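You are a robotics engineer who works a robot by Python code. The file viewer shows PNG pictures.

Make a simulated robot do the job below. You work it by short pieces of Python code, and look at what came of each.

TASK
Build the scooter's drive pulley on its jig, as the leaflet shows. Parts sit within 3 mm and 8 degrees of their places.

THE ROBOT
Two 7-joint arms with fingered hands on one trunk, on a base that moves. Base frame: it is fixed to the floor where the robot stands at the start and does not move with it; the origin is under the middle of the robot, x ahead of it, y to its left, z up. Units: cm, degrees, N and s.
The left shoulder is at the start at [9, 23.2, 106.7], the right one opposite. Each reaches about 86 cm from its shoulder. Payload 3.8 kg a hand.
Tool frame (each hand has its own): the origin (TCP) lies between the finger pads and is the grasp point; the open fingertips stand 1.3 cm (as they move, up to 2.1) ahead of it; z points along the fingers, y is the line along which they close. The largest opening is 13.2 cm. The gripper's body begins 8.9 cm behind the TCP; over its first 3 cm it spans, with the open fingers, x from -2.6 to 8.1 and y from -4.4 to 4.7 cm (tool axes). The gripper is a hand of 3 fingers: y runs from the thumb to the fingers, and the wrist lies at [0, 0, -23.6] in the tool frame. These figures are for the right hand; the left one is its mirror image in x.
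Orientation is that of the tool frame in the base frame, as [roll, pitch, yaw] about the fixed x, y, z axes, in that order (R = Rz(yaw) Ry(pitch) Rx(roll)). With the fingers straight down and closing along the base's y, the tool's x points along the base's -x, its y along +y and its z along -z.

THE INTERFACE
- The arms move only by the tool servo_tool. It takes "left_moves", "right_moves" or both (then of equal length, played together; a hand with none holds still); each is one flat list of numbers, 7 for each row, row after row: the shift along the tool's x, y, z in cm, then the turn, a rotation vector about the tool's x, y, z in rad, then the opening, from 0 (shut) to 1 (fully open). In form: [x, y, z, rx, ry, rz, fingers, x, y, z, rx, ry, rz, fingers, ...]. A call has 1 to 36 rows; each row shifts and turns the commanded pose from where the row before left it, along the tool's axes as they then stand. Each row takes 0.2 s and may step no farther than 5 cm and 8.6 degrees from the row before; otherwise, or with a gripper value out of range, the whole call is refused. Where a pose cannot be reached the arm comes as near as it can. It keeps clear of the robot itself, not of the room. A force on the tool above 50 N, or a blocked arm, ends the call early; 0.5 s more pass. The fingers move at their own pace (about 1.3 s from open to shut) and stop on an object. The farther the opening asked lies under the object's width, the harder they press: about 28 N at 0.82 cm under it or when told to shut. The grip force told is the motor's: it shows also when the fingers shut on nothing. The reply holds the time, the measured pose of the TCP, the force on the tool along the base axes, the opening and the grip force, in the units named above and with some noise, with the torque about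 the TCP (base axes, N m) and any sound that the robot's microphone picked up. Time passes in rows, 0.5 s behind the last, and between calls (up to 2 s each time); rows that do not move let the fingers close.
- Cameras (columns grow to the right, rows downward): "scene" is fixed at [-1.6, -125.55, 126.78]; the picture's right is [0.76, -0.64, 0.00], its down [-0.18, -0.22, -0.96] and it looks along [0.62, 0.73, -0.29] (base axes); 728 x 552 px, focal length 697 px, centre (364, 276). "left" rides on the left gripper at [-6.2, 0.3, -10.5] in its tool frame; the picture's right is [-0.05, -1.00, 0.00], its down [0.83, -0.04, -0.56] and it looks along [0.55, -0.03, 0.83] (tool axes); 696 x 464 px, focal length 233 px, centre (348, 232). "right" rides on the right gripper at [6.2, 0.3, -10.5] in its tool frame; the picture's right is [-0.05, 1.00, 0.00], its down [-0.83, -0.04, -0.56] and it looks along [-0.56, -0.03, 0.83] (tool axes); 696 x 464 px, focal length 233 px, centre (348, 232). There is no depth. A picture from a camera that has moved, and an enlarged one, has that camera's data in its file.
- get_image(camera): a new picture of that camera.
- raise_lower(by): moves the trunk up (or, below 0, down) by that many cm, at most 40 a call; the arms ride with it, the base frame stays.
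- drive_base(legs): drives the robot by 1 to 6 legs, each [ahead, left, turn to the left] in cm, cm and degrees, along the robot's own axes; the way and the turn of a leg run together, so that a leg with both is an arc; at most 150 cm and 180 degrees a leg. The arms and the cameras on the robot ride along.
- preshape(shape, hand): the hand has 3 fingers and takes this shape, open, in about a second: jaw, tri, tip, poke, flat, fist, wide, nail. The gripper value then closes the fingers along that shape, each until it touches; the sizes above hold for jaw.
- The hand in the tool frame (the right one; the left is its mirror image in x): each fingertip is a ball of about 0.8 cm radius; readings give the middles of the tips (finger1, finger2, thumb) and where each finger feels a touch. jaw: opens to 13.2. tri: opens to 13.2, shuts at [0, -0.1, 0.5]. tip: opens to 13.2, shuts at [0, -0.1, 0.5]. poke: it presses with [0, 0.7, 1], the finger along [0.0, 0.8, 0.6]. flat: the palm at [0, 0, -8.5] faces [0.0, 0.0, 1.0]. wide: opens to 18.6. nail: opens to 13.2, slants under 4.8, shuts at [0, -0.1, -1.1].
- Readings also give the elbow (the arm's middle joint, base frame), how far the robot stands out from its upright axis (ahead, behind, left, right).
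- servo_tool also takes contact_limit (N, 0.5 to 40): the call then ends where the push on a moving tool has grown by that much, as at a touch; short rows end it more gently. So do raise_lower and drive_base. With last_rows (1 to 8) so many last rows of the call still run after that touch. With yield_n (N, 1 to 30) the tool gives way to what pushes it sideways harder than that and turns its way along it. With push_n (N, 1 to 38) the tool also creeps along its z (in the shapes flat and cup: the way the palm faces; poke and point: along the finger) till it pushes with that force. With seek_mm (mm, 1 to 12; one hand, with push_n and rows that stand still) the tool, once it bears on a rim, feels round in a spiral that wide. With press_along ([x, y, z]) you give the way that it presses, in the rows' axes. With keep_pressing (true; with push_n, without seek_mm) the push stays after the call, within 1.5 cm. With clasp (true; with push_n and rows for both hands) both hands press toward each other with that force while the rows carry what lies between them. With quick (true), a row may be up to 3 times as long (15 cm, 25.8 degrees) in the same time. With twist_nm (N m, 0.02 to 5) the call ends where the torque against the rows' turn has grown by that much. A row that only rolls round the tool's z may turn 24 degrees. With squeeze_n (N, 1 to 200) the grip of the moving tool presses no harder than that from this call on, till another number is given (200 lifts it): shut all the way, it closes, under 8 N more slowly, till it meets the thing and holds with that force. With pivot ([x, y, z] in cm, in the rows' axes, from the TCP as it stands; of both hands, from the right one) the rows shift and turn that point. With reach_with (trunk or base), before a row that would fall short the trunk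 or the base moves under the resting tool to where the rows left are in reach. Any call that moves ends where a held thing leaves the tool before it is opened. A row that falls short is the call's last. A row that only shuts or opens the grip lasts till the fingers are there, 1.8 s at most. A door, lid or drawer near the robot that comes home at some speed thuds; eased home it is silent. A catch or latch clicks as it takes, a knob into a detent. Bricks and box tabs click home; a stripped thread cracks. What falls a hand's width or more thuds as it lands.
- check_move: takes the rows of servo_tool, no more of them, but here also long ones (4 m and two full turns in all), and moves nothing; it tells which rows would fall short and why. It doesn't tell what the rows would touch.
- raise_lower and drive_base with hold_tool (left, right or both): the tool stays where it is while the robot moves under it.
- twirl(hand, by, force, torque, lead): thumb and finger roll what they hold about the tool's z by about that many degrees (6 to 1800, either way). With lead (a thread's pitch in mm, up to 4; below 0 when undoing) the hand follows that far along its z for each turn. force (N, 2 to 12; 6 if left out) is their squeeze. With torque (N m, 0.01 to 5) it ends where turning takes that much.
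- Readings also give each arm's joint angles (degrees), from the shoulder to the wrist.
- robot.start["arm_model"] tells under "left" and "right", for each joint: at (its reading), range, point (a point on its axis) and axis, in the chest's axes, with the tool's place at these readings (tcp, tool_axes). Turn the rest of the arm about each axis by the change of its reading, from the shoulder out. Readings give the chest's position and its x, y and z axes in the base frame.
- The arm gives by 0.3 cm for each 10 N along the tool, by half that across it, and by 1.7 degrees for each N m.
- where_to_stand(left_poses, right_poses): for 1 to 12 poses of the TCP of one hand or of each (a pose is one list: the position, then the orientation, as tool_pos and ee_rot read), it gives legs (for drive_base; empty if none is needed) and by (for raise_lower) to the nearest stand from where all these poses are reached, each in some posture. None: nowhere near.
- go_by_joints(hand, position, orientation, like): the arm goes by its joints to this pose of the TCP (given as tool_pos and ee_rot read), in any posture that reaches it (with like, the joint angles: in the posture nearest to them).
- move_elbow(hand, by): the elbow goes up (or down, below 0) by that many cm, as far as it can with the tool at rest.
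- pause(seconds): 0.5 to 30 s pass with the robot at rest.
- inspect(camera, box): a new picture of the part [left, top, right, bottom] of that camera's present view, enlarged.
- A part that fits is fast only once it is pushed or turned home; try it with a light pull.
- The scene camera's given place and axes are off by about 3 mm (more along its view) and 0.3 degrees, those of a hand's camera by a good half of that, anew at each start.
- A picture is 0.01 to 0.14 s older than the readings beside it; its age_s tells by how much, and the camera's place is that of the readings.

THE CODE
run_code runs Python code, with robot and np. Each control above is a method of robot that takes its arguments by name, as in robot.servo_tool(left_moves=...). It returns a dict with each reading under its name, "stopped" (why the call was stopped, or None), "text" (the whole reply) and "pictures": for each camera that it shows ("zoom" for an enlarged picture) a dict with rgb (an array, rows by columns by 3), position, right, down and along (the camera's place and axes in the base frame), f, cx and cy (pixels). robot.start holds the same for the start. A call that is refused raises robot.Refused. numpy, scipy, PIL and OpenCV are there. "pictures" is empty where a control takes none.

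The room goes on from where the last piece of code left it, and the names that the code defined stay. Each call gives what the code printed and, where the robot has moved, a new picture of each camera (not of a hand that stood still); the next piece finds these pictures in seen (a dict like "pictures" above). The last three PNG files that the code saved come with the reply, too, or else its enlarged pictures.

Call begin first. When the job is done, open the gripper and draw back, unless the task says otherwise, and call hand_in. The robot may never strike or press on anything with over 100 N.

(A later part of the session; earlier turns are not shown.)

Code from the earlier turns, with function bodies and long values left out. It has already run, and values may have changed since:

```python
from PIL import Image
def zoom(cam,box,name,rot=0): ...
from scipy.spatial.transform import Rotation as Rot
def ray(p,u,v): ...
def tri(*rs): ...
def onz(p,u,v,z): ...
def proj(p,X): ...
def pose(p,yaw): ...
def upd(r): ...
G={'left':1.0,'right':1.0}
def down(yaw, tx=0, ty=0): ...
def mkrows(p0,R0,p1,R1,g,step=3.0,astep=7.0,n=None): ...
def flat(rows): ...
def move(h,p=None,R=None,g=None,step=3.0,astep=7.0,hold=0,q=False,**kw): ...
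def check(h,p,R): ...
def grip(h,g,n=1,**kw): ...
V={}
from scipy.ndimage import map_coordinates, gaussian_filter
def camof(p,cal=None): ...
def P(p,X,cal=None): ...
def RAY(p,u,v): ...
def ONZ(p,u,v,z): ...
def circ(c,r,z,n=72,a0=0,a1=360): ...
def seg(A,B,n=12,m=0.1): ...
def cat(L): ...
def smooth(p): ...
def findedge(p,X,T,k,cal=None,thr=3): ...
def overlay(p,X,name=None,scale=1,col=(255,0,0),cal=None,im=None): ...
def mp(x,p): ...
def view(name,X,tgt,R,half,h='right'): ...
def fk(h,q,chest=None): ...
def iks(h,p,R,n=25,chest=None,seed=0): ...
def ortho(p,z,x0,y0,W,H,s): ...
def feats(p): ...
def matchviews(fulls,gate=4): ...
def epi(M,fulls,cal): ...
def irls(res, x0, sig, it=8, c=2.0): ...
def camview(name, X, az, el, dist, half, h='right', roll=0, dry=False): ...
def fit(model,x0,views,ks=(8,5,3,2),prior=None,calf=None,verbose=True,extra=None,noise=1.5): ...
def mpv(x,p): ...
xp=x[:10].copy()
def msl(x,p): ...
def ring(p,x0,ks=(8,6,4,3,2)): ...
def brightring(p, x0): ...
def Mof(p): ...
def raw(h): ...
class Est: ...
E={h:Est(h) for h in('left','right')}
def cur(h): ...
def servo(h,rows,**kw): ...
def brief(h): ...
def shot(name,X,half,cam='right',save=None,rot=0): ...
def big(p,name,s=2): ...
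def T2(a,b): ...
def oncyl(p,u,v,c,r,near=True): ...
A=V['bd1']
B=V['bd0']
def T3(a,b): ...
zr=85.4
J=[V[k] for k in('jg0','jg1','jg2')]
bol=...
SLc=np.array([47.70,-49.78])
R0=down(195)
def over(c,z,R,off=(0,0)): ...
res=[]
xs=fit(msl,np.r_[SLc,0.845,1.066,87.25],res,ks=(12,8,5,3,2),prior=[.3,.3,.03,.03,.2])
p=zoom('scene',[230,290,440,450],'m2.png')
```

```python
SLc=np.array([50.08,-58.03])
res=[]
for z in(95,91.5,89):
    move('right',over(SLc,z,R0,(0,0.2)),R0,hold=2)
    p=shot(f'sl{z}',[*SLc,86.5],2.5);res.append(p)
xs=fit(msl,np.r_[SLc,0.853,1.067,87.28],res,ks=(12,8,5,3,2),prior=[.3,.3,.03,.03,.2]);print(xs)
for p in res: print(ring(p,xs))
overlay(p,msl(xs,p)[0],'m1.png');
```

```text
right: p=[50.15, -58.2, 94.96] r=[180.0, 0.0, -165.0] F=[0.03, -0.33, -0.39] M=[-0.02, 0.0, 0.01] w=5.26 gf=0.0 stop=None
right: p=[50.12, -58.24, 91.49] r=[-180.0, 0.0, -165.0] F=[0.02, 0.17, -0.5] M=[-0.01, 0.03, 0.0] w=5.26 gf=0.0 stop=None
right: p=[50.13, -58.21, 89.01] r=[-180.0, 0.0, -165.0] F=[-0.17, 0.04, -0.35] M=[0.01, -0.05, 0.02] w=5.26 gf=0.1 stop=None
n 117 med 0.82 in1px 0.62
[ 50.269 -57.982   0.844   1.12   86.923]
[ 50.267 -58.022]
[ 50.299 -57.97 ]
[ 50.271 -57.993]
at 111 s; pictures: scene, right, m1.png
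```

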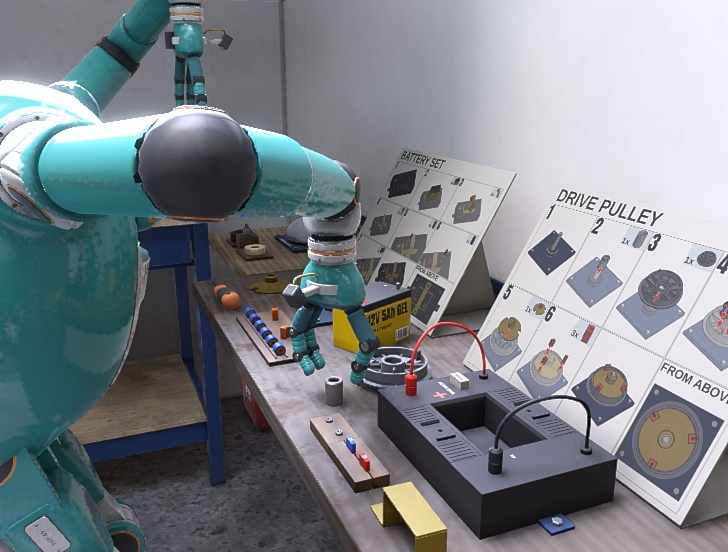

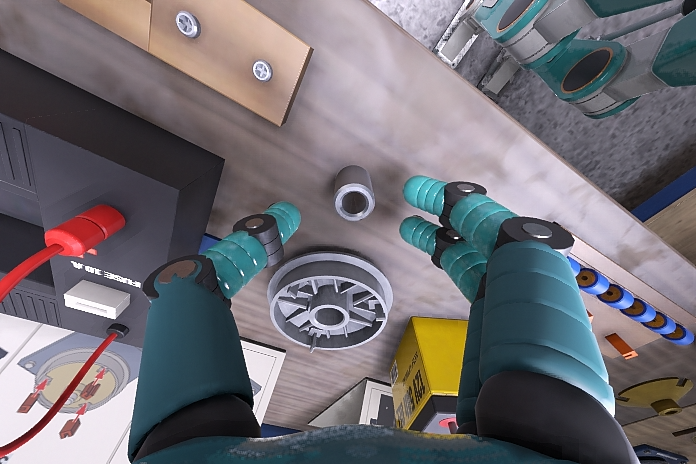

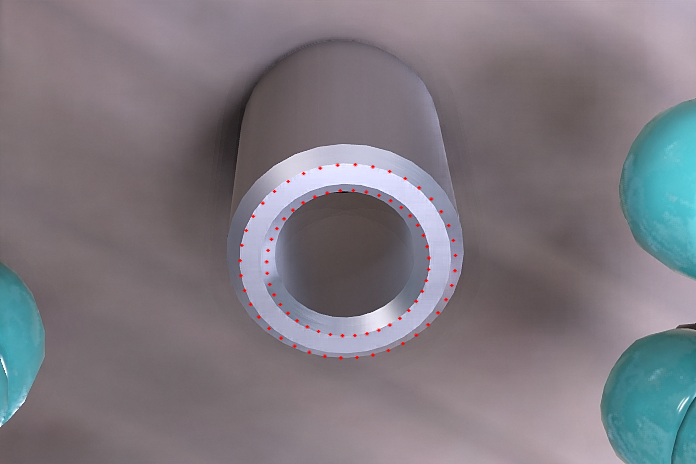

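```python
import itertools
def gradimg(p,s=1.2):
    key=('g',s)
    if key not in p:
        im=p['rgb'].astype(float)
        gx=gaussian_filter(im,(s,s,0),order=(0,1,0));gy=gaussian_filter(im,(s,s,0),order=(1,0,0));p[key]=(gx,gy)
    return p[key]
def score(p,X,T,s=1.2):
    gx,gy=gradimg(p,s);uv=P(p,X);t=P(p,X+0.01*T)-uv;t/=np.linalg.norm(t,axis=1)[:,None]+1e-12
    H,W=gx.shape[:2];i=np.clip(uv[:,1].astype(int),0,H-1);j=np.clip(uv[:,0].astype(int),0,W-1)
    g=np.linalg.norm(-gx[i,j]*t[:,1:]+gy[i,j]*t[:,:1],axis=1)
    return np.sqrt(np.minimum(g,25)).mean()
def coarse(model,x0,views,spans,s=1.5):
    # spans: {index:(half,step)}
    best=(-1,None);idx=list(spans)
    for d in itertools.product(*[np.arange(-spans[i][0],spans[i][0]+1e-9,spans[i][1]) for i in idx]):
        x=np.array(x0,float);x[idx]+=d
        sc=sum(score(p,*model(x,p),s) for p in views)/len(views)
        if sc>best[0]:best=(sc,x)
    return best[1],best[0]
def msl4(x,p):
    z=x[2]
    return cat([circ(x,0.853,z,36),circ(x,1.067,z,36),circ(x,0.70,z-0.15,36),circ(x,1.205,z-0.15,36)])
for p in res:
    x,sc=coarse(msl4,[*SLc,87.28],[p],{0:(.4,.03),1:(.4,.03)});x=fit(msl4,x,[p],ks=(3,2,2),prior=[.2,.2,.03]);print(x,sc)
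overlay(p,msl4(x,p)[0],'m1.png');
```

```text
n 141 med 0.26 in1px 0.85
[ 50.106 -58.083  87.333] 4.594003716182587
n 142 med 0.26 in1px 0.82
[ 50.106 -57.993  87.338] 4.332220628975021
n 142 med 0.26 in1px 0.86
[ 50.071 -58.062  87.27 ] 4.159035044749036
at 111 s; pictures: m1.png
```

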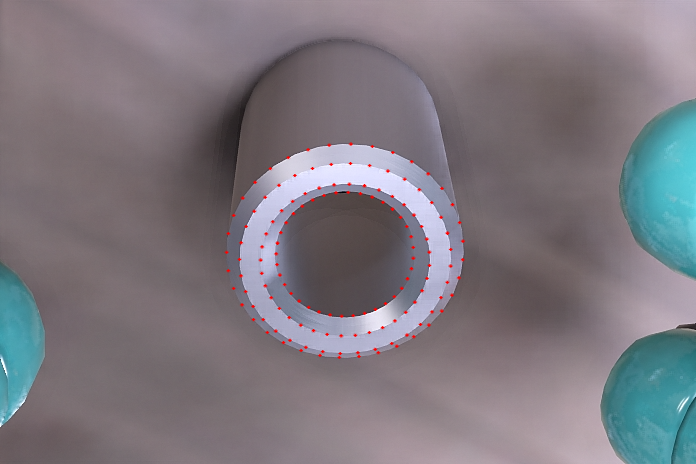

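```python
SLc=np.array([50.085,-58.05])
move('right',over(SLc,86.7,R0,(0,0.2)),R0,step=1,hold=1)
p=shot('t',[*SLc,86.5],2.5);x,sc=coarse(msl4,[*SLc,87.3],[p],{0:(.3,.03),1:(.3,.03)});print(x,sc)
if sc>3.5:
    grip('right',0.25,1)
    r=grip('right',0.0,3,squeeze_n=7);print(r['text'])
    r=grip('right',0.0,3,squeeze_n=14);print(brief('right'),r['right_fingertips'])
    p=shot('t',[*SLc,86.5],2.5);x,sc=coarse(msl4,[*SLc,87.3],[p],{0:(.3,.03),1:(.3,.03)});print(x,sc)
overlay(p,msl4(x,p)[0],'m1.png');
```

```text
right: p=[50.14, -58.24, 86.7] r=[-180.0, 0.0, -165.0] F=[0.9, -0.2, -0.7] M=[-0.02, 0.0, -0.01] w=5.26 gf=0.0 stop=None
[ 50.055 -58.17   87.3  ] 3.4532249226189307
at 112 s; pictures: scene, right, m1.png
```

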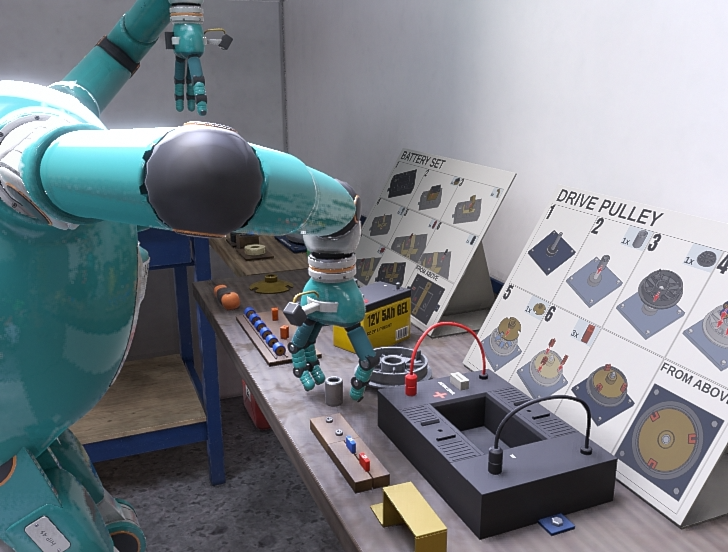

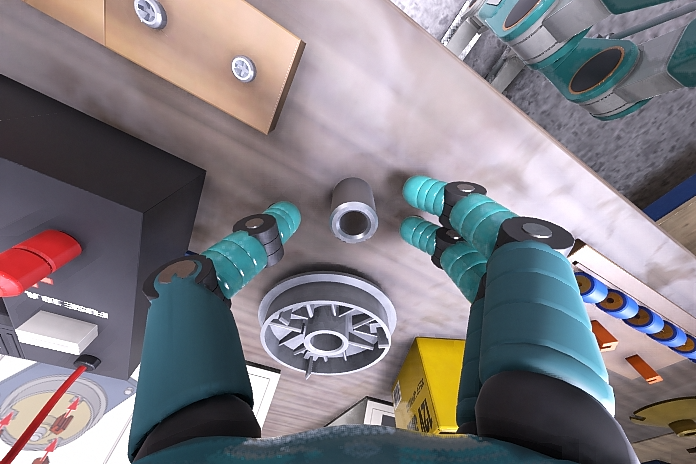

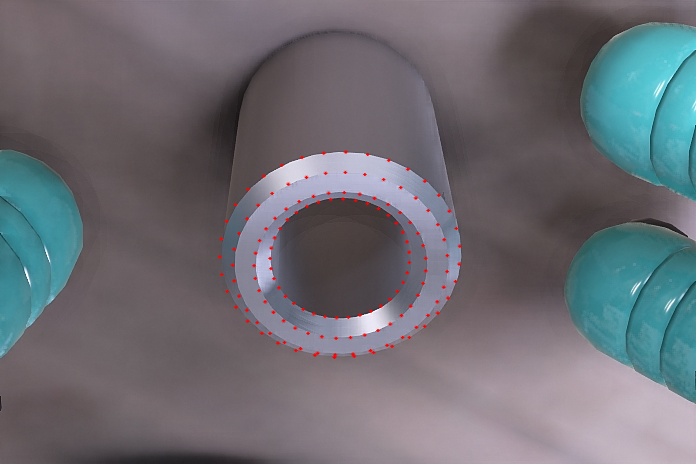

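```python
grip('right',0.25,1)
r=grip('right',0.0,3,squeeze_n=7);print(r['text'])
r=grip('right',0.0,3,squeeze_n=14);print(brief('right'),r['right_fingertips'])
p=shot('t',[*SLc,86.5],2.5);x,sc=coarse(msl4,[*SLc,87.3],[p],{0:(.3,.03),1:(.3,.03)});print(x,sc)
overlay(p,msl4(x,p)[0],'m1.png');
```

```text
time: 115.0
left_tool_pos: [62.1, 0.17, 120.0]
left_ee_rot: [179.9, 0.0, 165.0]
left_contact_force: [-0.1, 0.6, 0.7]
left_mean force: [-0.07, 0.06, -0.04]
left_moment: [0.0, 0.02, 0.02]
left_width: 13.21
left_finger_force: 0.0
left_shape: jaw
left_fingertips: [[-1.17, 7.45, 0.51], [1.19, 7.35, 0.52], [0.04, -7.45, 0.37]]
left_joint angles: [114.5, 87.9, -48.2, 119.4, -48.4, 115.1, -18.2]
left_elbow: [58.31, 26.19, 129.16]
right_tool_pos: [50.11, -58.26, 86.71]
right_ee_rot: [-179.8, 0.1, -165.0]
right_contact_force: [0.5, 0.2, 0.1]
right_mean force: [-0.02, 0.17, 0.15]
right_moment: [-0.02, -0.02, 0.0]
right_width: 1.44
right_finger_force: 7.1
right_shape: tri
right_fingertips: [[1.2, 1.49, 0.48], [-1.22, 1.53, 0.65], [0.0, -1.7, 0.36]]
right_touch: [[0.85, 0.92, 0.47], [-0.73, 1.15, 0.58], [0.06, -0.92, 0.42]]
right_joint angles: [54.2, 94.1, -50.5, 130.4, -94.4, 75.5, 112.5]
right_elbow: [25.64, -73.27, 118.14]
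right joints allow a turn about the tool's z of: [60.0, -280.0]
trunk travel left (down, up): [-45.0, 3.2]
robot x, y, heading: [25.83, -16.54, -15.3]
stands out: [39.3, 28.0, 56.6, 62.0]
chest position: [26.95, -16.94, 115.47]
chest axes: [[0.9305, -0.2566, -0.2614], [0.2658, 0.964, 0.0], [0.252, -0.0695, 0.9652]]
right: p=[50.14, -58.24, 86.71] r=[-180.0, 0.0, -165.0] F=[-0.23, -0.08, 0.08] M=[0.02, -0.01, -0.03] w=1.49 gf=14.3 stop=None [[1.2, 1.49, 0.48], [-1.21, 1.56, 0.46], [0.04, -1.56, 0.37]]
[ 50.025 -58.02   87.3  ] 3.2532830428568187
at 116 s; pictures: scene, right, m1.png
```

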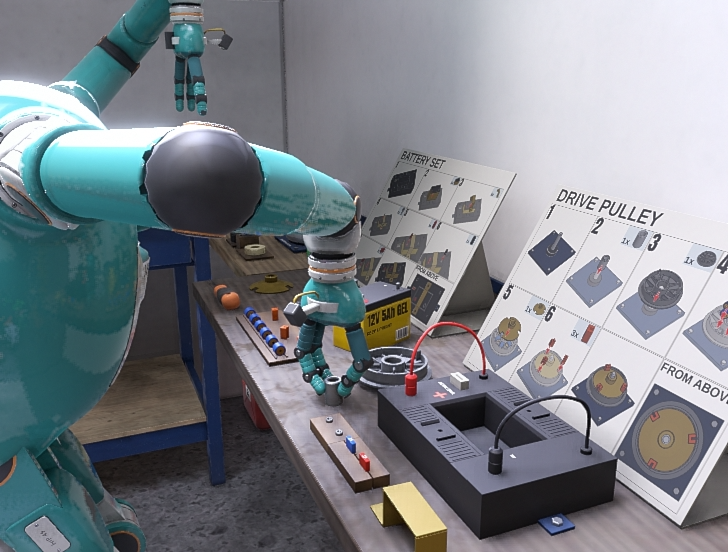

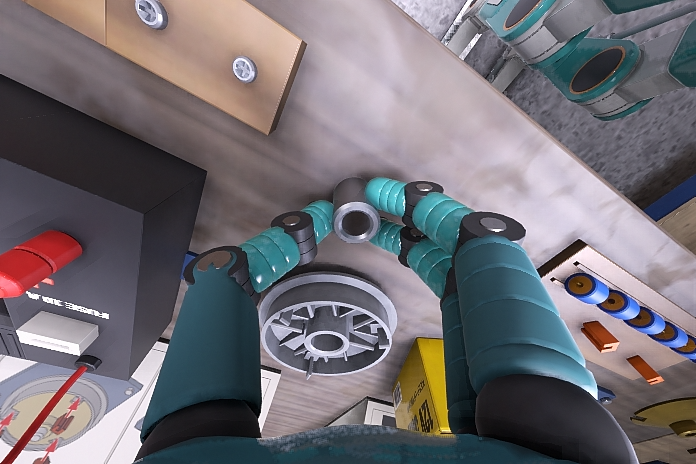

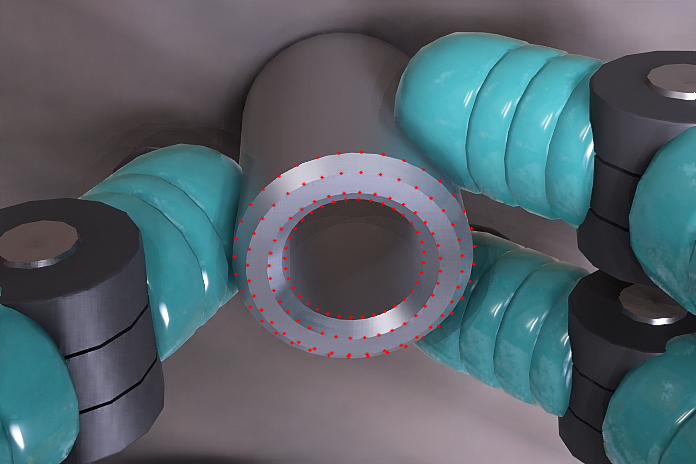

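```python
p0,_=cur('right')
move('right',p0+[0,0,2],R0,step=0.8)
move('right',p0+[0,0,13],R0)
move('right',[62,-36,100],R0)
JC=np.array([72.58,-29.53])
move('right',over(JC,98,R0,(2.5,0.2)),R0,hold=2)
def tf(XT,pos,R): return R.apply(XT[0])+pos,R.apply(XT[1])
def held(p,x):
    # x: place in the tool frame, tilts (deg) about tool x,y, turn about z; object z is up (= -tool z)
    return p['tp']+p['tR'].apply(x[:3]),p['tR']*Rot.from_rotvec(np.radians([x[3],x[4],0]))*Rot.from_euler('z',x[5] if len(x)>5 else 0,degrees=True)*Rot.from_euler('x',180,degrees=True)
def camaz(p,pos,R):
    o=R.inv().apply(camof(p)[0]-pos);return np.degrees(np.arctan2(o[1],o[0])),np.hypot(o[0],o[1])
def sleeve_obj(p,pos,R):
    a,d=camaz(p,pos,R);z=[0,0]
    return tf(cat([circ(z,0.853,0,36),circ(z,1.067,0,36),circ(z,0.70,-0.15,36),circ(z,1.205,-0.15,18,a-80,a+80),circ(z,1.205,-3.35,24,a-50,a+60)]),pos,R)
def mhs(x,p): return sleeve_obj(p,*held(p,x))
tp,tR=cur('right');p=shot('hs',tp+[0,0,-0.7],2.5)
x,sc=coarse(mhs,[0,0.2,-0.6,0,0],[p],{0:(.3,.03),1:(.3,.03)});hs=fit(mhs,x,[p],ks=(6,4,3,2),prior=[.2,.2,.1,3,3]);print(hs)
overlay(p,mhs(hs,p)[0],'m1.png');
p=shot('jg3',[*JC,87],7,save='m2.png')
```

```text
right: p=[50.11, -58.22, 88.73] r=[-180.0, 0.0, -165.0] F=[0.4, 0.6, -0.7] M=[0.01, 0.01, -0.03] w=1.46 gf=13.8 stop=None
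  (est reset right [ 0.37  0.27 -0.07] 0.3 )
right: p=[50.5, -57.96, 99.65] r=[179.8, -0.2, -164.9] F=[0.1, -0.4, -0.6] M=[-0.01, 0.02, 0.03] w=1.46 gf=14.2 stop=None
  (est reset right [-0.45 -0.32  0.14] 0.33 )
right: p=[61.55, -36.32, 100.14] r=[-179.9, 0.3, -164.9] F=[-0.4, 0.1, 0.0] M=[0.02, -0.03, -0.02] w=1.46 gf=14.6 stop=None
right: p=[75.17, -29.16, 97.94] r=[-179.9, 0.1, -165.3] F=[0.44, 0.14, -0.54] M=[-0.03, 0.01, -0.02] w=1.46 gf=13.8 stop=None
n 135 med 0.26 in1px 0.84
[ 0.073  0.239 -0.588  1.65  -0.954]
at 122 s; pictures: scene, right, m1.png, m2.png
```

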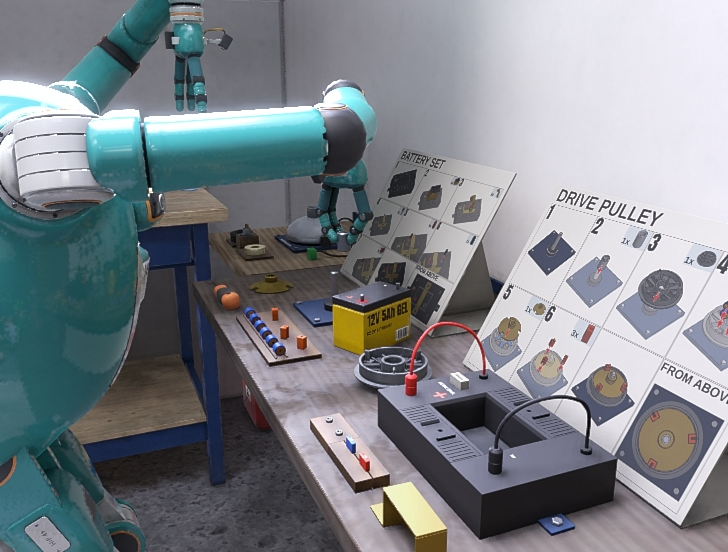

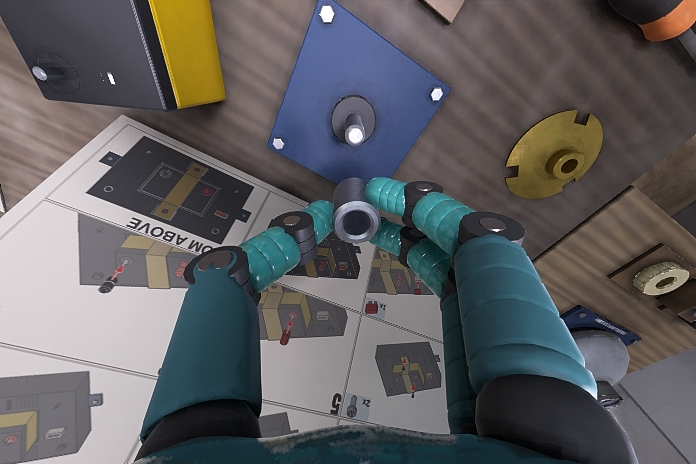

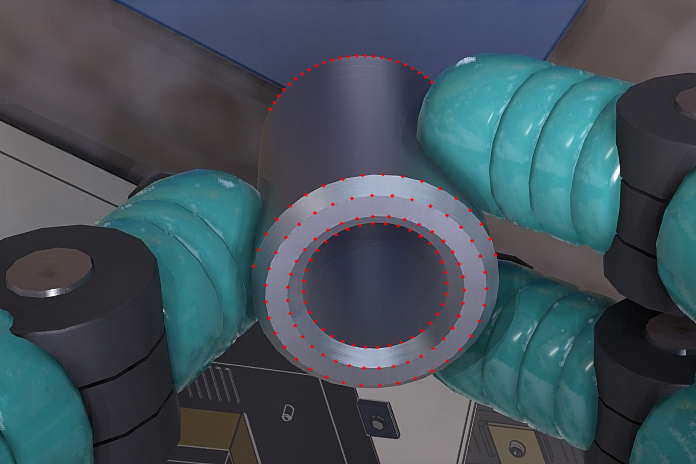

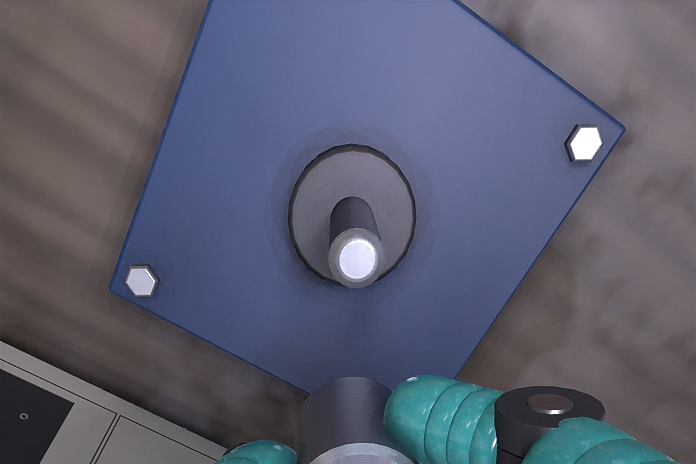

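```python
def servo(h,rows,**kw):
    r=upd(robot.servo_tool(**{h+'_moves':flat(rows)},**kw));G[h]=rows[-1][6]
    if r['stopped'] or any(k in kw for k in('push_n','yield_n','pivot')): E[h].reset()
    else:
        E[h].predict(rows)
        if np.abs(rows[-1][:6]).sum()==0 or np.linalg.norm(raw(h)[0]-E[h].p)>1.2: E[h].read()
    for l in r['text'].split('\n'):
        if any(w in l.lower() for w in('sound','short','heard','thud','click','left the','slip')): print('  !!',l)
    return r
J=[V[k] for k in('jg0','jg1','jg2','jg3')]
print('shaft',*tri(RAY(J[0],348,284),RAY(J[1],346,277),RAY(J[2],351,268),RAY(J[3],356,259)))
print('collar',*tri(RAY(J[0],355,206),RAY(J[1],354,206),RAY(J[2],354,205),RAY(J[3],353,217)))
def mj(x,p):
    c=x[:2];L=[circ(c,x[2],x[3],24),circ(c,x[4],x[5],24)]
    a=np.degrees(np.arctan2(*(camof(p)[0][:2]-c)[::-1]))
    L.append(circ(c,x[6],x[7],40,a-130,a+130))
    Rz=Rot.from_euler('z',x[10],degrees=True);h=x[8]
    K=[Rz.apply([sx*h,sy*h,0])+[c[0],c[1],x[9]] for sx,sy in[(1,1),(-1,1),(-1,-1),(1,-1)]]
    L+=[seg(K[i],K[(i+1)%4],15) for i in range(4)]
    return cat(L)
q=J[3]
print([np.linalg.norm(ONZ(q,*a,z)-ONZ(q,*b,z))/2 for a,b,z in[((339,259),(374,259),91.5),((329,259),(383,259),91.25),((292,217),(413,217),85.4)]],ONZ(q,625,129,84.3),ONZ(q,109,290,84.3))
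xj=np.r_[72.58,-29.53,0.42,91.5,0.65,91.25,1.9,85.4,6.3,84.3,-17.5]
n=len(J)
def mjv(x,p):
    i=[id(q) for q in J].index(id(p));return mj(np.r_[x[:2]+x[11+2*i:13+2*i],x[2:11]],p)
x=fit(mjv,np.r_[xj,np.zeros(2*n)],J,ks=(7,5,4,3,2),prior=[.2,.2,.05,.2,.05,.2,.1,.3,.2,.3,1]+[.07]*(2*n));print(x[:11],x[11:].reshape(-1,2))
ims=[overlay(p,mjv(x,p)[0]) for p in J];Image.fromarray(np.vstack([np.hstack(ims[:2]),np.hstack(ims[2:])])).save('m1.png')
xj=x[:11].copy();oj=x[11:].reshape(-1,2)
```

```text
shaft [ 72.537 -29.485  91.469] [0.08, 0.06, 0.02, 0.13]
collar [ 72.54  -29.476  85.11 ] [0.1, 0.04, 0.07, 0.17]
[np.float64(0.42008856059450467), np.float64(0.6578489355463639), np.float64(1.919068970332644)] [ 68.387 -21.561  84.3  ] [ 76.52  -37.256  84.3  ]
n 540 med 0.35 in1px 0.83
[ 72.572 -29.472   0.474  91.528   0.643  91.186   1.893  85.605   6.32   84.203 -17.72 ] [[ 0.123  0.012]
 [-0.011 -0.034]
 [ 0.026 -0.049]
 [-0.139  0.078]]
at 122 s; pictures: m1.png
```

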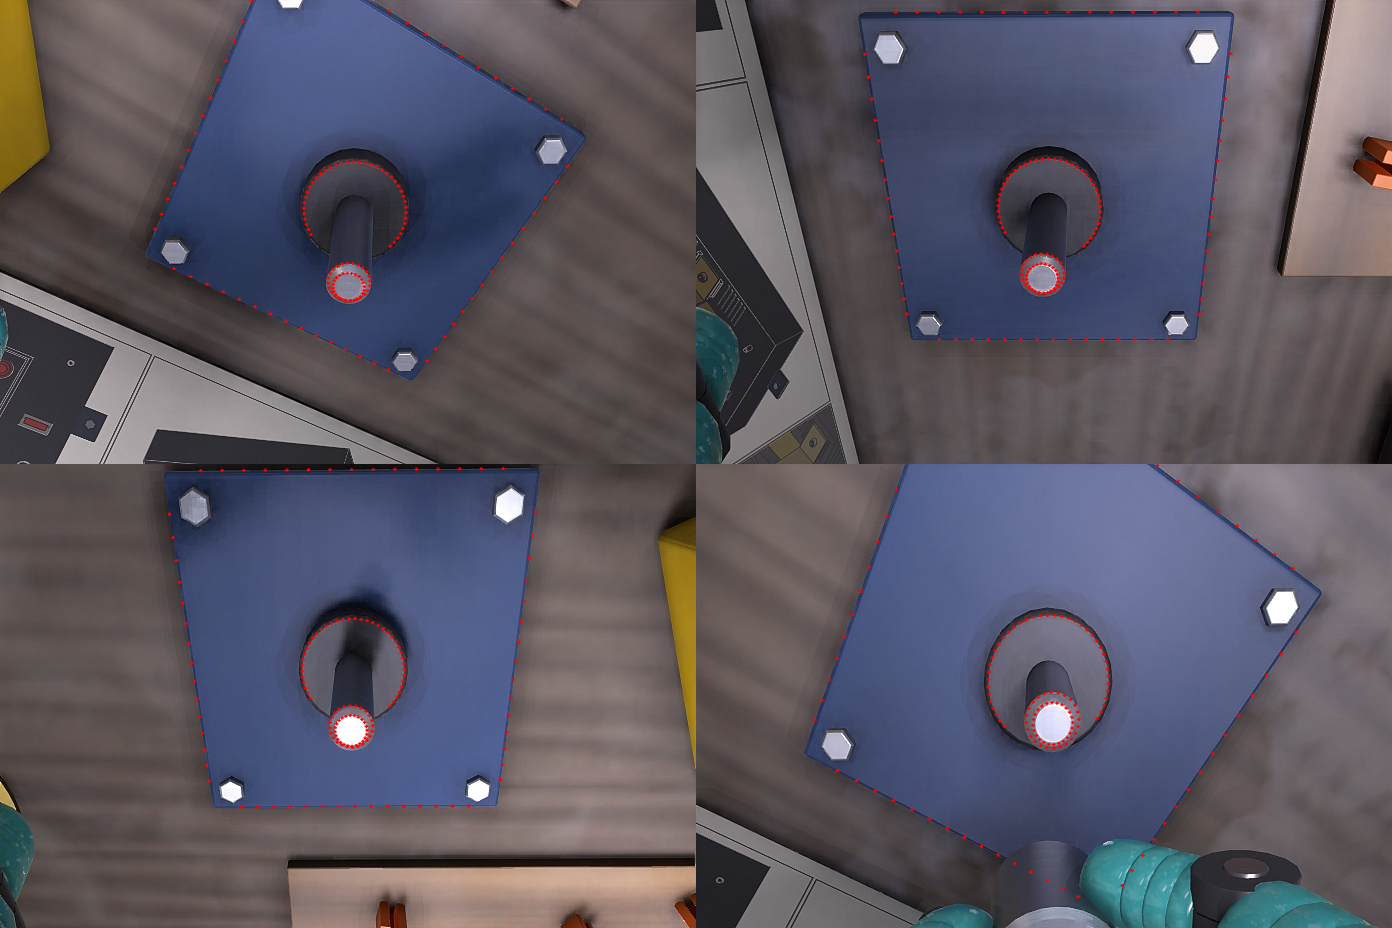

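```python
def relR(x): return Rot.from_rotvec(np.radians([x[3],x[4],0]))*Rot.from_euler('z',x[5] if len(x)>5 else 0,degrees=True)*Rot.from_euler('x',180,degrees=True)
def toolfor(x,pos,yaw):
    # tool pose that puts the held thing upright at pos, with about this tool yaw
    R=down(yaw)*Rot.from_rotvec(np.radians([x[3],x[4],0])).inv()
    return np.array(pos)-R.apply(x[:3]),R
JC=xj[:2].copy()
hs2=hs.copy();hs2[4]*=0.5
t,R1=toolfor(hs2,[*JC,91.5+0.6+3.5],195)
move('right',t+[0,0,1.2],R1,step=1,hold=2);shot('t',[*JC,87],7)
move('right',t,R1,step=1,hold=2)
def mjlow(x,p):
    X,T=mj(np.r_[x[:2],xj[2:]],p);return X[48:],T[48:]
p=shot('jg4',[*JC,86],7)
c,sc=coarse(mjlow,JC,[p],{0:(.3,.03),1:(.3,.03)});c=fit(mjlow,c,[p],ks=(3,2));print(c,c-JC)
tp,tR=cur('right');q=shot('hs',tp+[0,0,-0.7],2.5);hs=fit(mhs,hs,[q],ks=(4,3,2),prior=[.2,.2,.1,3,3]);print(hs)
pos,Ro=held(q,hs);print('top',pos,'bottom',pos+Ro.apply([0,0,-3.5]))
overlay(p,mjlow(c,p)[0],'m1.png')
s=shot('sc',[*JC,92],4,cam='scene',save='m2.png')
```

```text
right: p=[72.67, -29.66, 96.21] r=[178.4, -0.5, -165.0] F=[-0.26, -0.38, -0.66] M=[0.02, -0.01, 0.0] w=1.46 gf=14.1 stop=None
right: p=[72.69, -29.64, 95.02] r=[178.4, -0.5, -165.0] F=[0.24, 0.2, -0.59] M=[-0.01, 0.01, 0.0] w=1.51 gf=14.5 stop=None
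n 75 med 0.49 in1px 0.93
[ 72.56  -29.451] [-0.011  0.021]
n 127 med 0.28 in1px 0.82
[ 0.073  0.239 -0.584  1.654 -0.975]
top [ 72.567 -29.435  95.623] bottom [ 72.596 -29.429  92.123]
at 124 s; pictures: scene, right, m1.png, m2.png
```

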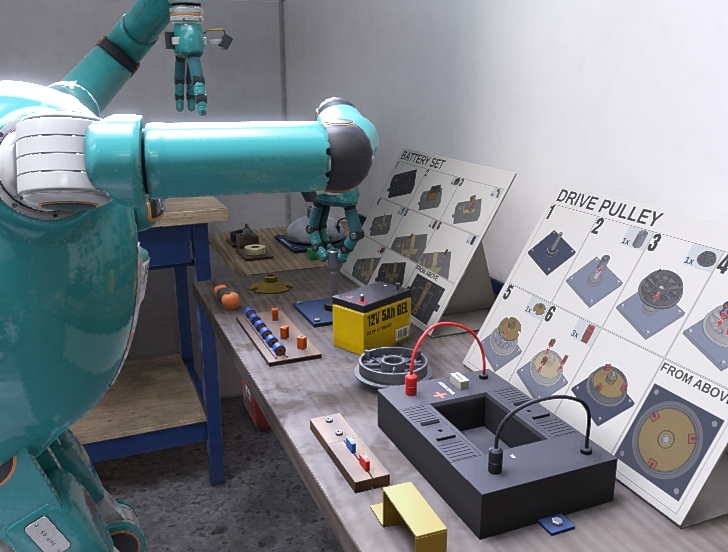

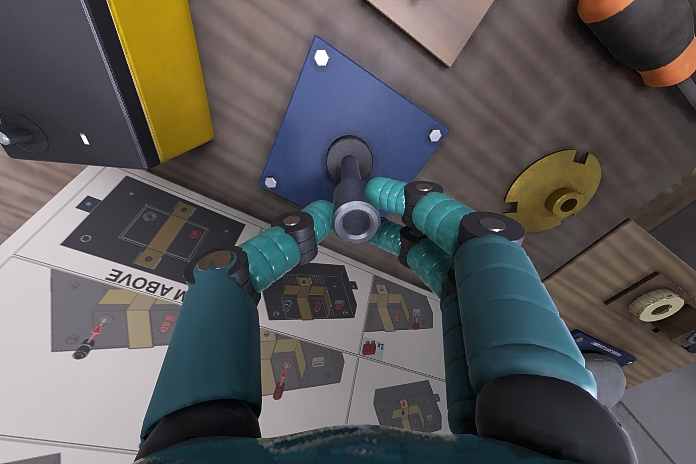

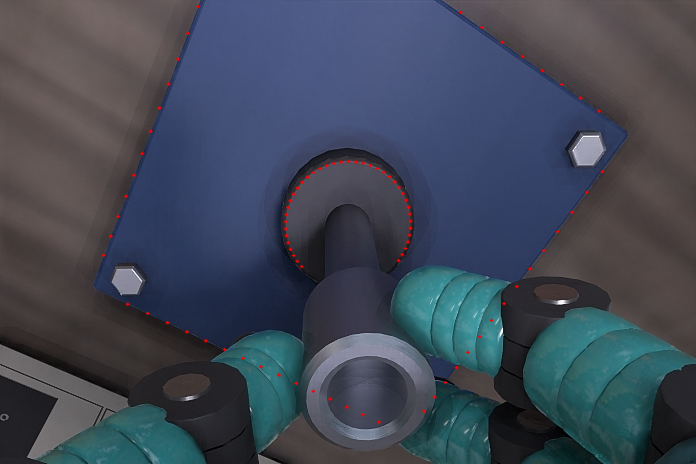

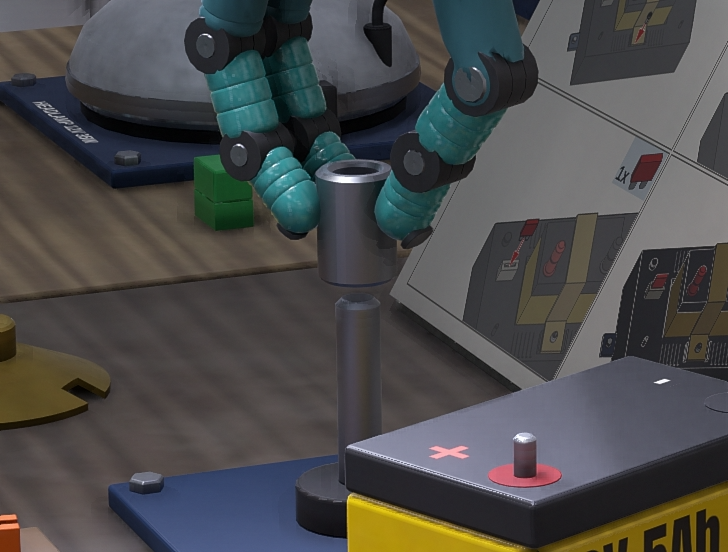

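```python
def dz(h,d,step=0.25,lim=4,hold=2,dxy=(0,0)):
    p,R=cur(h);return move(h,p+[dxy[0],dxy[1],d],R,step=step,hold=hold,contact_limit=lim)
r=dz('right',-1.4)
for d in(-1.6,-1.6,-1.4):
    if r['stopped']:break
    r=dz('right',d,step=0.4)
print(r['text'] if r['stopped'] else '')
s=shot('sc',[*JC,90],4,cam='scene',save='m2.png')
```

```text
right: p=[72.7, -29.63, 93.61] r=[178.4, -0.5, -165.0] F=[-0.96, -0.23, -0.23] M=[-0.05, 0.01, -0.02] w=1.52 gf=13.7 stop=None
right: p=[72.69, -29.62, 92.02] r=[178.4, -0.5, -165.0] F=[-2.22, 1.65, 0.37] M=[0.02, 0.04, 0.0] w=1.52 gf=13.9 stop=None
right: p=[72.68, -29.62, 90.42] r=[178.4, -0.5, -165.0] F=[-0.36, 0.93, -0.75] M=[0.0, -0.01, -0.01] w=1.52 gf=13.9 stop=None
right: p=[72.68, -29.61, 89.03] r=[178.4, -0.5, -165.0] F=[-1.43, -0.88, -0.83] M=[0.01, -0.01, 0.02] w=1.51 gf=13.9 stop=None
at 130 s; pictures: scene, right, m2.png
```

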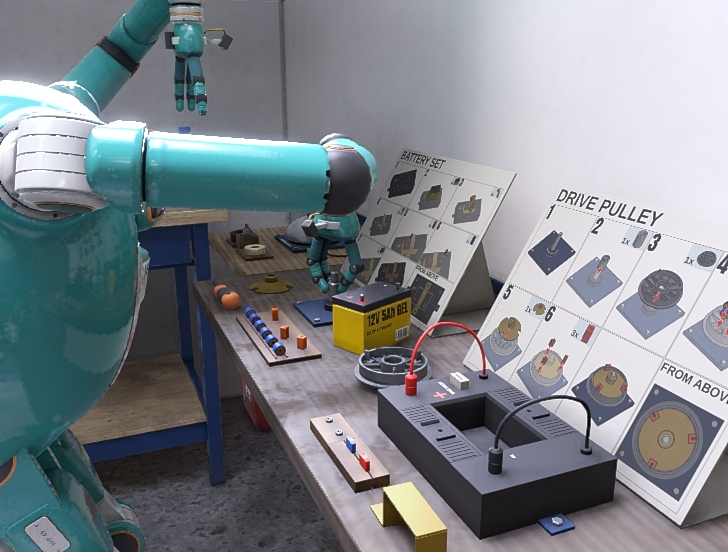

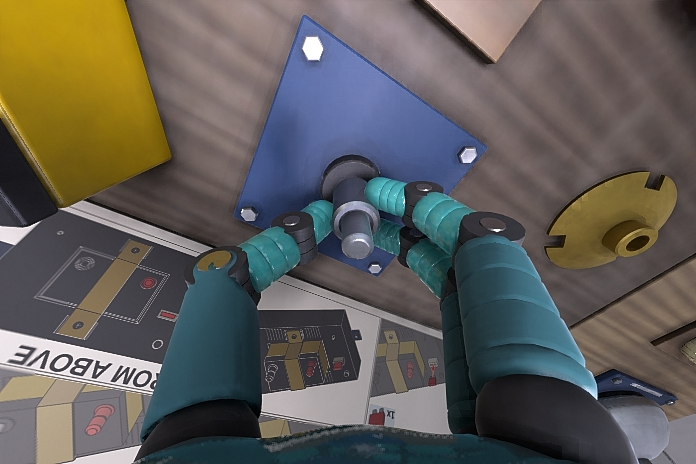

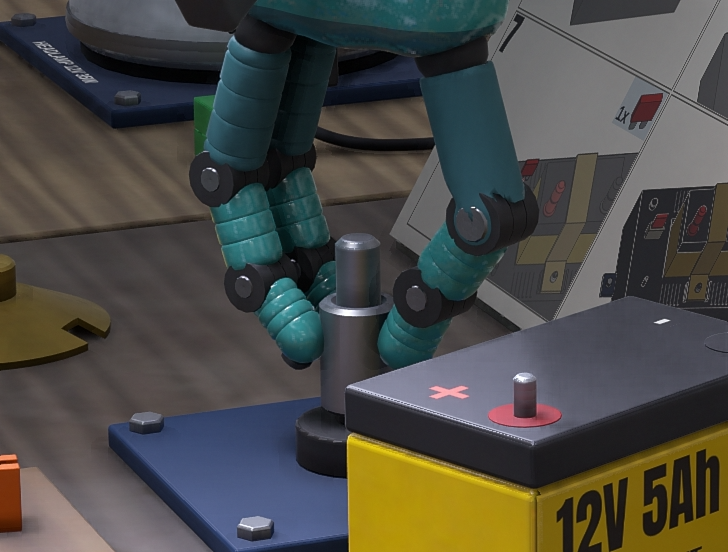

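```python
r=dz('right',-1.0,step=0.12,lim=3)
print(r['text'])
if r['stopped']:
    grip('right',0.35,3)
    p0,_=cur('right');move('right',[p0[0],p0[1],96],R0,step=1.5,hold=2)
    p=shot('sl_on',[*JC,88],3.5,save='m1.png')
    s=shot('sc',[*JC,90],4,cam='scene',save='m2.png')
```

```text
right: p=[72.65, -29.6, 88.68] r=[178.5, -0.4, -165.0] F=[-0.4, 0.2, 0.8] M=[0.0, 0.0, 0.0] w=1.51 gf=13.9 stop=stopped in row 6 (right hand): the force on the tool changed by as much as was asked; the commanded pose now lies on the row's line, as far along as the tool got
time: 132.1
left_tool_pos: [62.1, 0.17, 119.99]
left_ee_rot: [179.9, 0.0, 165.0]
left_contact_force: [0.4, 0.3, -0.6]
left_moment: [0.0, -0.03, 0.0]
left_width: 13.21
left_finger_force: 0.0
left_shape: jaw
left_fingertips: [[-1.17, 7.45, 0.51], [1.19, 7.35, 0.52], [0.04, -7.45, 0.37]]
left_joint angles: [114.5, 87.9, -48.2, 119.3, -48.4, 115.2, -18.2]
left_elbow: [58.31, 26.19, 129.16]
right_tool_pos: [72.65, -29.6, 88.68]
right_ee_rot: [178.5, -0.4, -165.0]
right_contact_force: [-0.4, 0.2, 0.8]
right_moment: [0.0, 0.0, 0.0]
right_width: 1.51
right_finger_force: 13.9
right_shape: tri
right_fingertips: [[1.2, 1.49, 0.48], [-1.2, 1.42, 0.4], [0.04, -1.56, 0.37]]
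right_touch: [[0.84, 1.12, 0.45], [-0.71, 1.09, 0.52], [0.14, -0.98, 0.42]]
right_joint angles: [94.0, 32.0, -70.3, 85.7, -95.3, 89.4, 132.1]
right_elbow: [54.5, -53.43, 112.92]
right joints allow a turn about the tool's z of: [40.0, -300.0]
trunk travel left (down, up): [-45.0, 3.2]
robot x, y, heading: [25.83, -16.54, -15.3]
stands out: [53.5, 28.0, 56.6, 34.1]
chest position: [26.95, -16.95, 115.46]
chest axes: [[0.9304, -0.2565, -0.2617], [0.2658, 0.964, 0.0], [0.2523, -0.0696, 0.9652]]
stopped in row 6 (right hand): the force on the tool changed by as much as was asked; the commanded pose now lies on the row's line, as far along as the tool got
right: p=[72.66, -29.57, 95.97] r=[179.8, -0.2, -165.0] F=[-0.02, 0.19, 0.2] M=[0.01, -0.02, 0.0] w=4.56 gf=0.0 stop=None
at 136 s; pictures: scene, right, m1.png, m2.png
```

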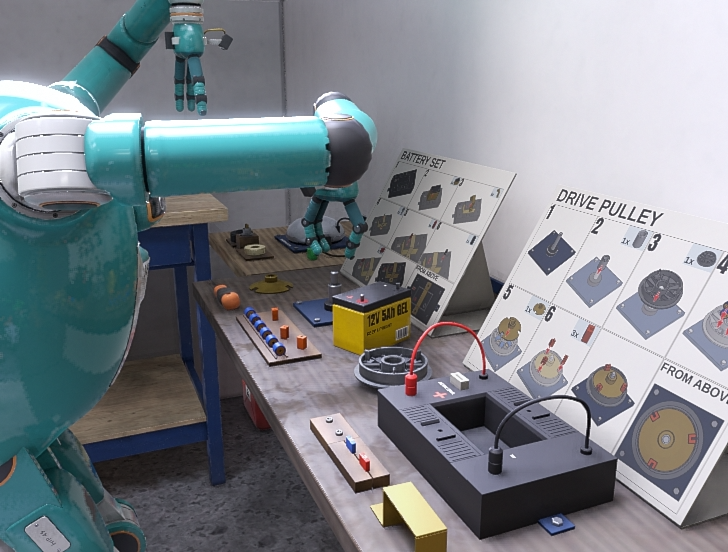

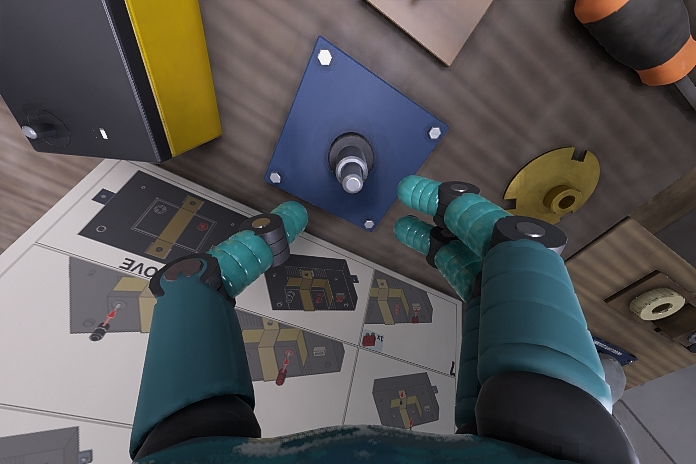

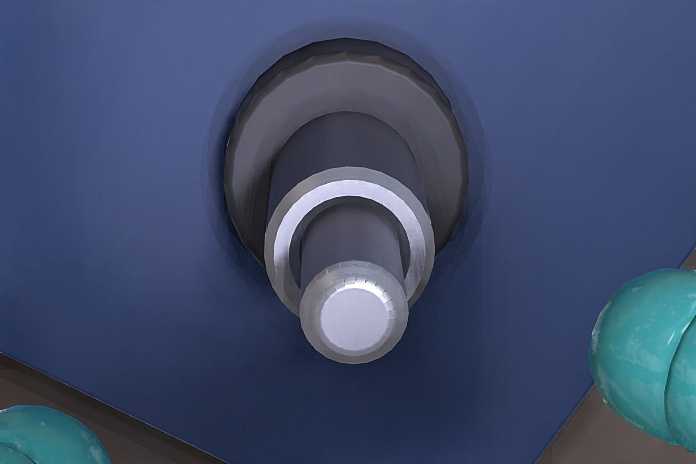

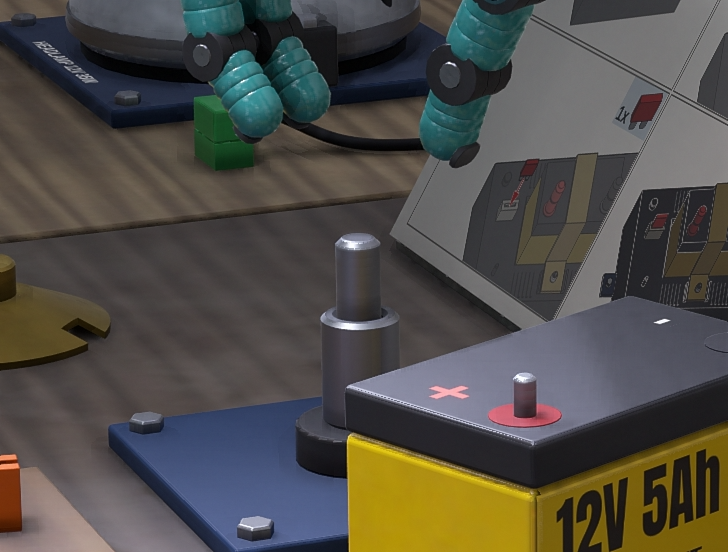

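```python
f=p['full']
x,sc=coarse(lambda x,p:cat([circ(x,1.067,x[2],24,110,280),circ(x,1.205,x[2]-.15,24,110,280),circ(x,.853,x[2],24,130,260),circ(x,.65,91.2,24),circ(x,.42,91.5,24)]),[*JC,89.1],[p],{0:(.15,.03),1:(.15,.03),2:(.3,.03)});print('sleeve top',x,sc)
print('battery',ONZ(f,221,134,83.75),ONZ(f,163,161,92.6),ONZ(f,36,150,92.6))
f=V['pul6']['full'];f['cam']='right'
print(ONZ(f,274,168,83.75),ONZ(f,150,54,92.6),ONZ(f,77,101,92.6),ONZ(f,252,192,92.6))
Rp=down(255)
move('right',[70,-31,101],down(225),g=0.6)
move('right',[xp[0],xp[1],101],Rp,g=0.93,hold=2)
def pul_obj(p,pos,R,full=True):
    # origin: hub top centre; x toward a post
    a,d=camaz(p,pos,R);z=[0,0]
    L=[circ(z,1.234,0,30),circ(z,1.72,0,30),circ(z,4.633,0.09,60),circ(z,4.941,0.09,60)]
    if full:
        for k in range(3):
            Rk=Rot.from_euler('z',120*k,degrees=True)
            for A_,B_ in[([3.45,-.6,-.95],[3.45,.6,-.95]),([3.45,.6,-.95],[4.3,.6,-.95]),([3.45,-.6,-.95],[4.3,-.6,-.95])]: L.append(seg(Rk.apply(A_),Rk.apply(B_),6))
        for k in range(6):
            Rk=Rot.from_euler('z',30+60*k,degrees=True)
            for s_ in(.8,1.0,-.8,-1.0): L.append(seg(Rk.apply([2.2,s_,-1.0]),Rk.apply([4.1,s_,-1.0]),5))
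    return tf(cat(L),pos,R)
def mpw(x,p): return pul_obj(p,x[:3],Rot.from_euler('z',x[3],degrees=True))
p=shot('pulA',[*xp[:2],86],7)
x,sc=coarse(mpw,[*xp[:2],86.68,-11],[p],{0:(.3,.05),1:(.3,.05),3:(2,1)});x=fit(mpw,x,[p],ks=(3,2,2),prior=[.2,.2,.05,2]);print(x,sc)
overlay(p,mpw(x,p)[0],'m1.png',scale=2);
```

```text
sleeve top [ 72.542 -29.472  89.19 ] 4.350146291912889
battery [ 73.263 -41.306  83.75 ] [ 72.964 -40.692  92.6  ] [ 73.773 -47.564  92.6  ]
[ 63.018 -48.651  83.75 ] [ 74.023 -48.248  92.6  ] [ 73.499 -41.34   92.6  ] [ 63.582 -49.46   92.6  ]
right: p=[70.0, -31.0, 101.0] r=[180.0, 0.0, -135.0] F=[0.5, 0.3, 0.4] M=[-0.01, 0.0, -0.01] w=7.87 gf=0.0 stop=None
right: p=[61.25, -57.58, 101.17] r=[-179.9, 0.0, -104.9] F=[-0.07, -0.03, -0.22] M=[0.05, 0.0, 0.0] w=12.35 gf=0.0 stop=None
n 293 med 0.25 in1px 0.88
[ 61.11  -57.64   86.597 -10.881] 4.306582763215714
at 139 s; pictures: scene, right, m1.png
```

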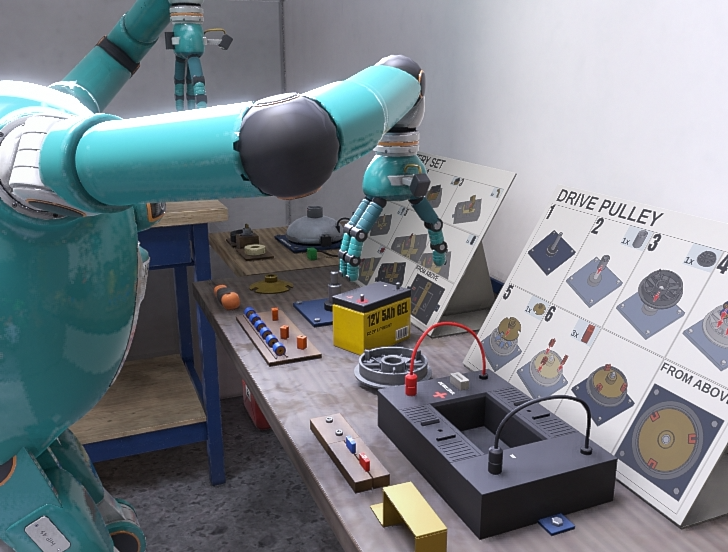

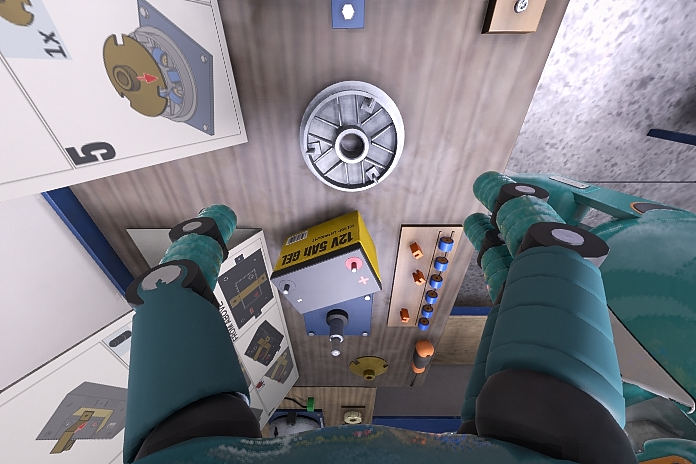

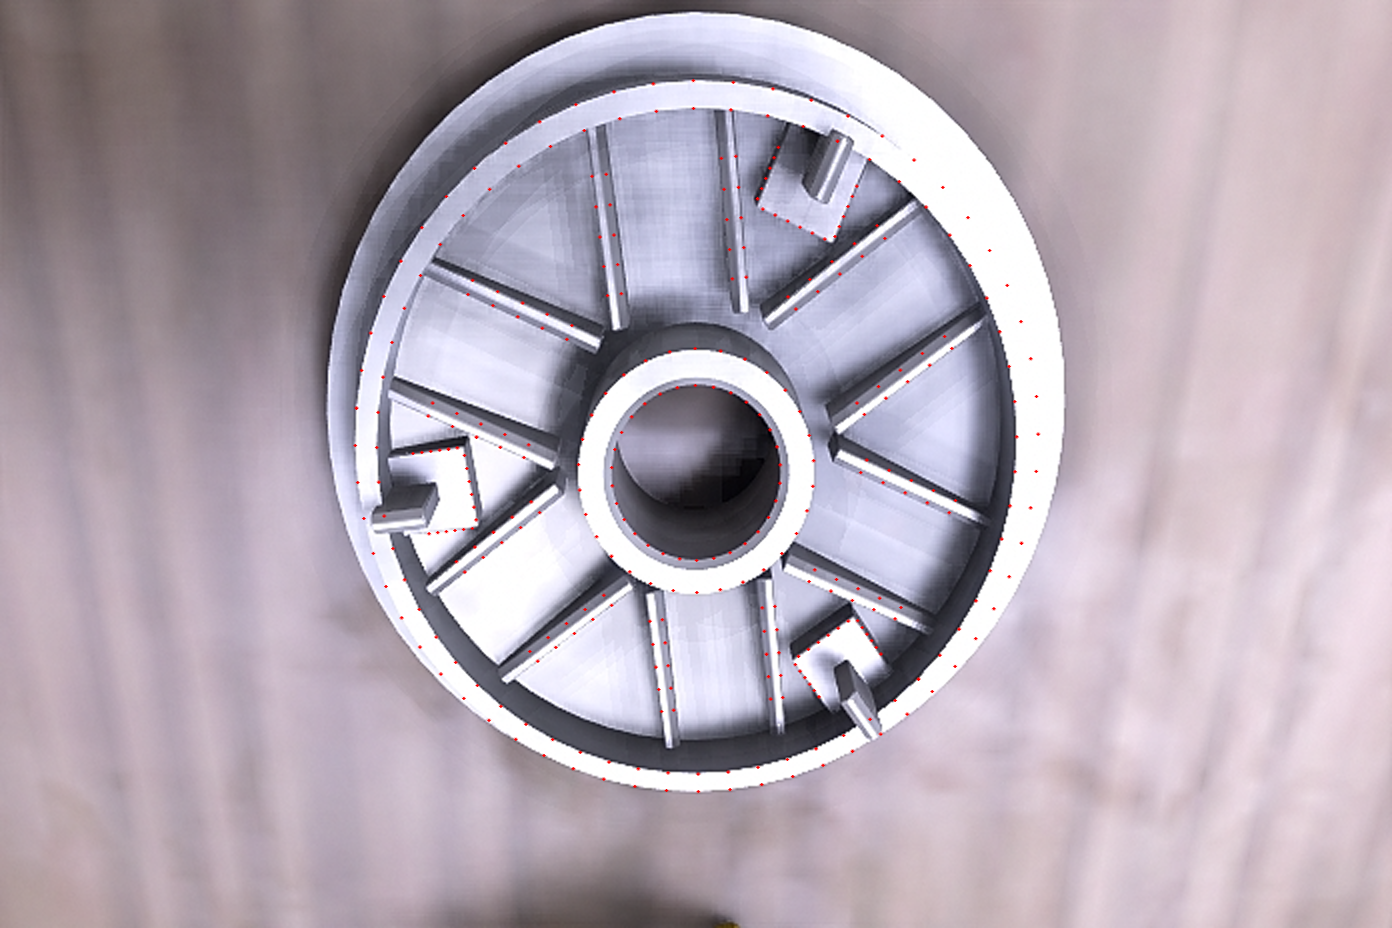

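```python
pw=x.copy();pw[2]=86.68
move('right',over(pw,90.5,Rp,(0,0.06)),Rp,step=2,hold=2)
p=shot('pulB',[*pw[:2],86],7)
x,sc=coarse(mpw,pw,[p],{0:(.3,.05),1:(.3,.05),3:(2,1)});x=fit(mpw,x,[p],ks=(3,2,2),prior=[.2,.2,.05,2]);print(x,sc)
if np.linalg.norm(x[:2]-pw[:2])<0.25 and sc>3.5:
    r=move('right',over(x,86.7,Rp,(0,0.06)),Rp,step=0.5,hold=2,contact_limit=4)
    p=shot('pulC',[*pw[:2],86],7)
    x,sc=coarse(mpw,pw,[p],{0:(.3,.05),1:(.3,.05),3:(2,1)});x=fit(mpw,x,[p],ks=(3,2,2),prior=[.2,.2,.05,2]);print(x,sc)
overlay(p,mpw(x,p)[0],'m1.png');
s=shot('sc',[*pw[:2],88],7,cam='scene',save='m2.png')
```

```text
right: p=[61.13, -57.64, 90.4] r=[180.0, 0.0, -105.0] F=[-0.25, 0.01, -0.4] M=[-0.02, -0.02, 0.03] w=12.35 gf=0.1 stop=None
n 293 med 0.3 in1px 0.88
[ 61.183 -57.65   86.839 -11.059] 3.7540983180815606
right: p=[61.21, -57.67, 86.67] r=[180.0, -0.0, -105.0] F=[-0.1, 0.18, 0.25] M=[-0.01, 0.0, -0.02] w=12.35 gf=0.2 stop=None
n 299 med 0.37 in1px 0.86
[ 61.161 -57.569  86.848 -10.928] 3.494450033912647
at 143 s; pictures: scene, right, m1.png, m2.png
```

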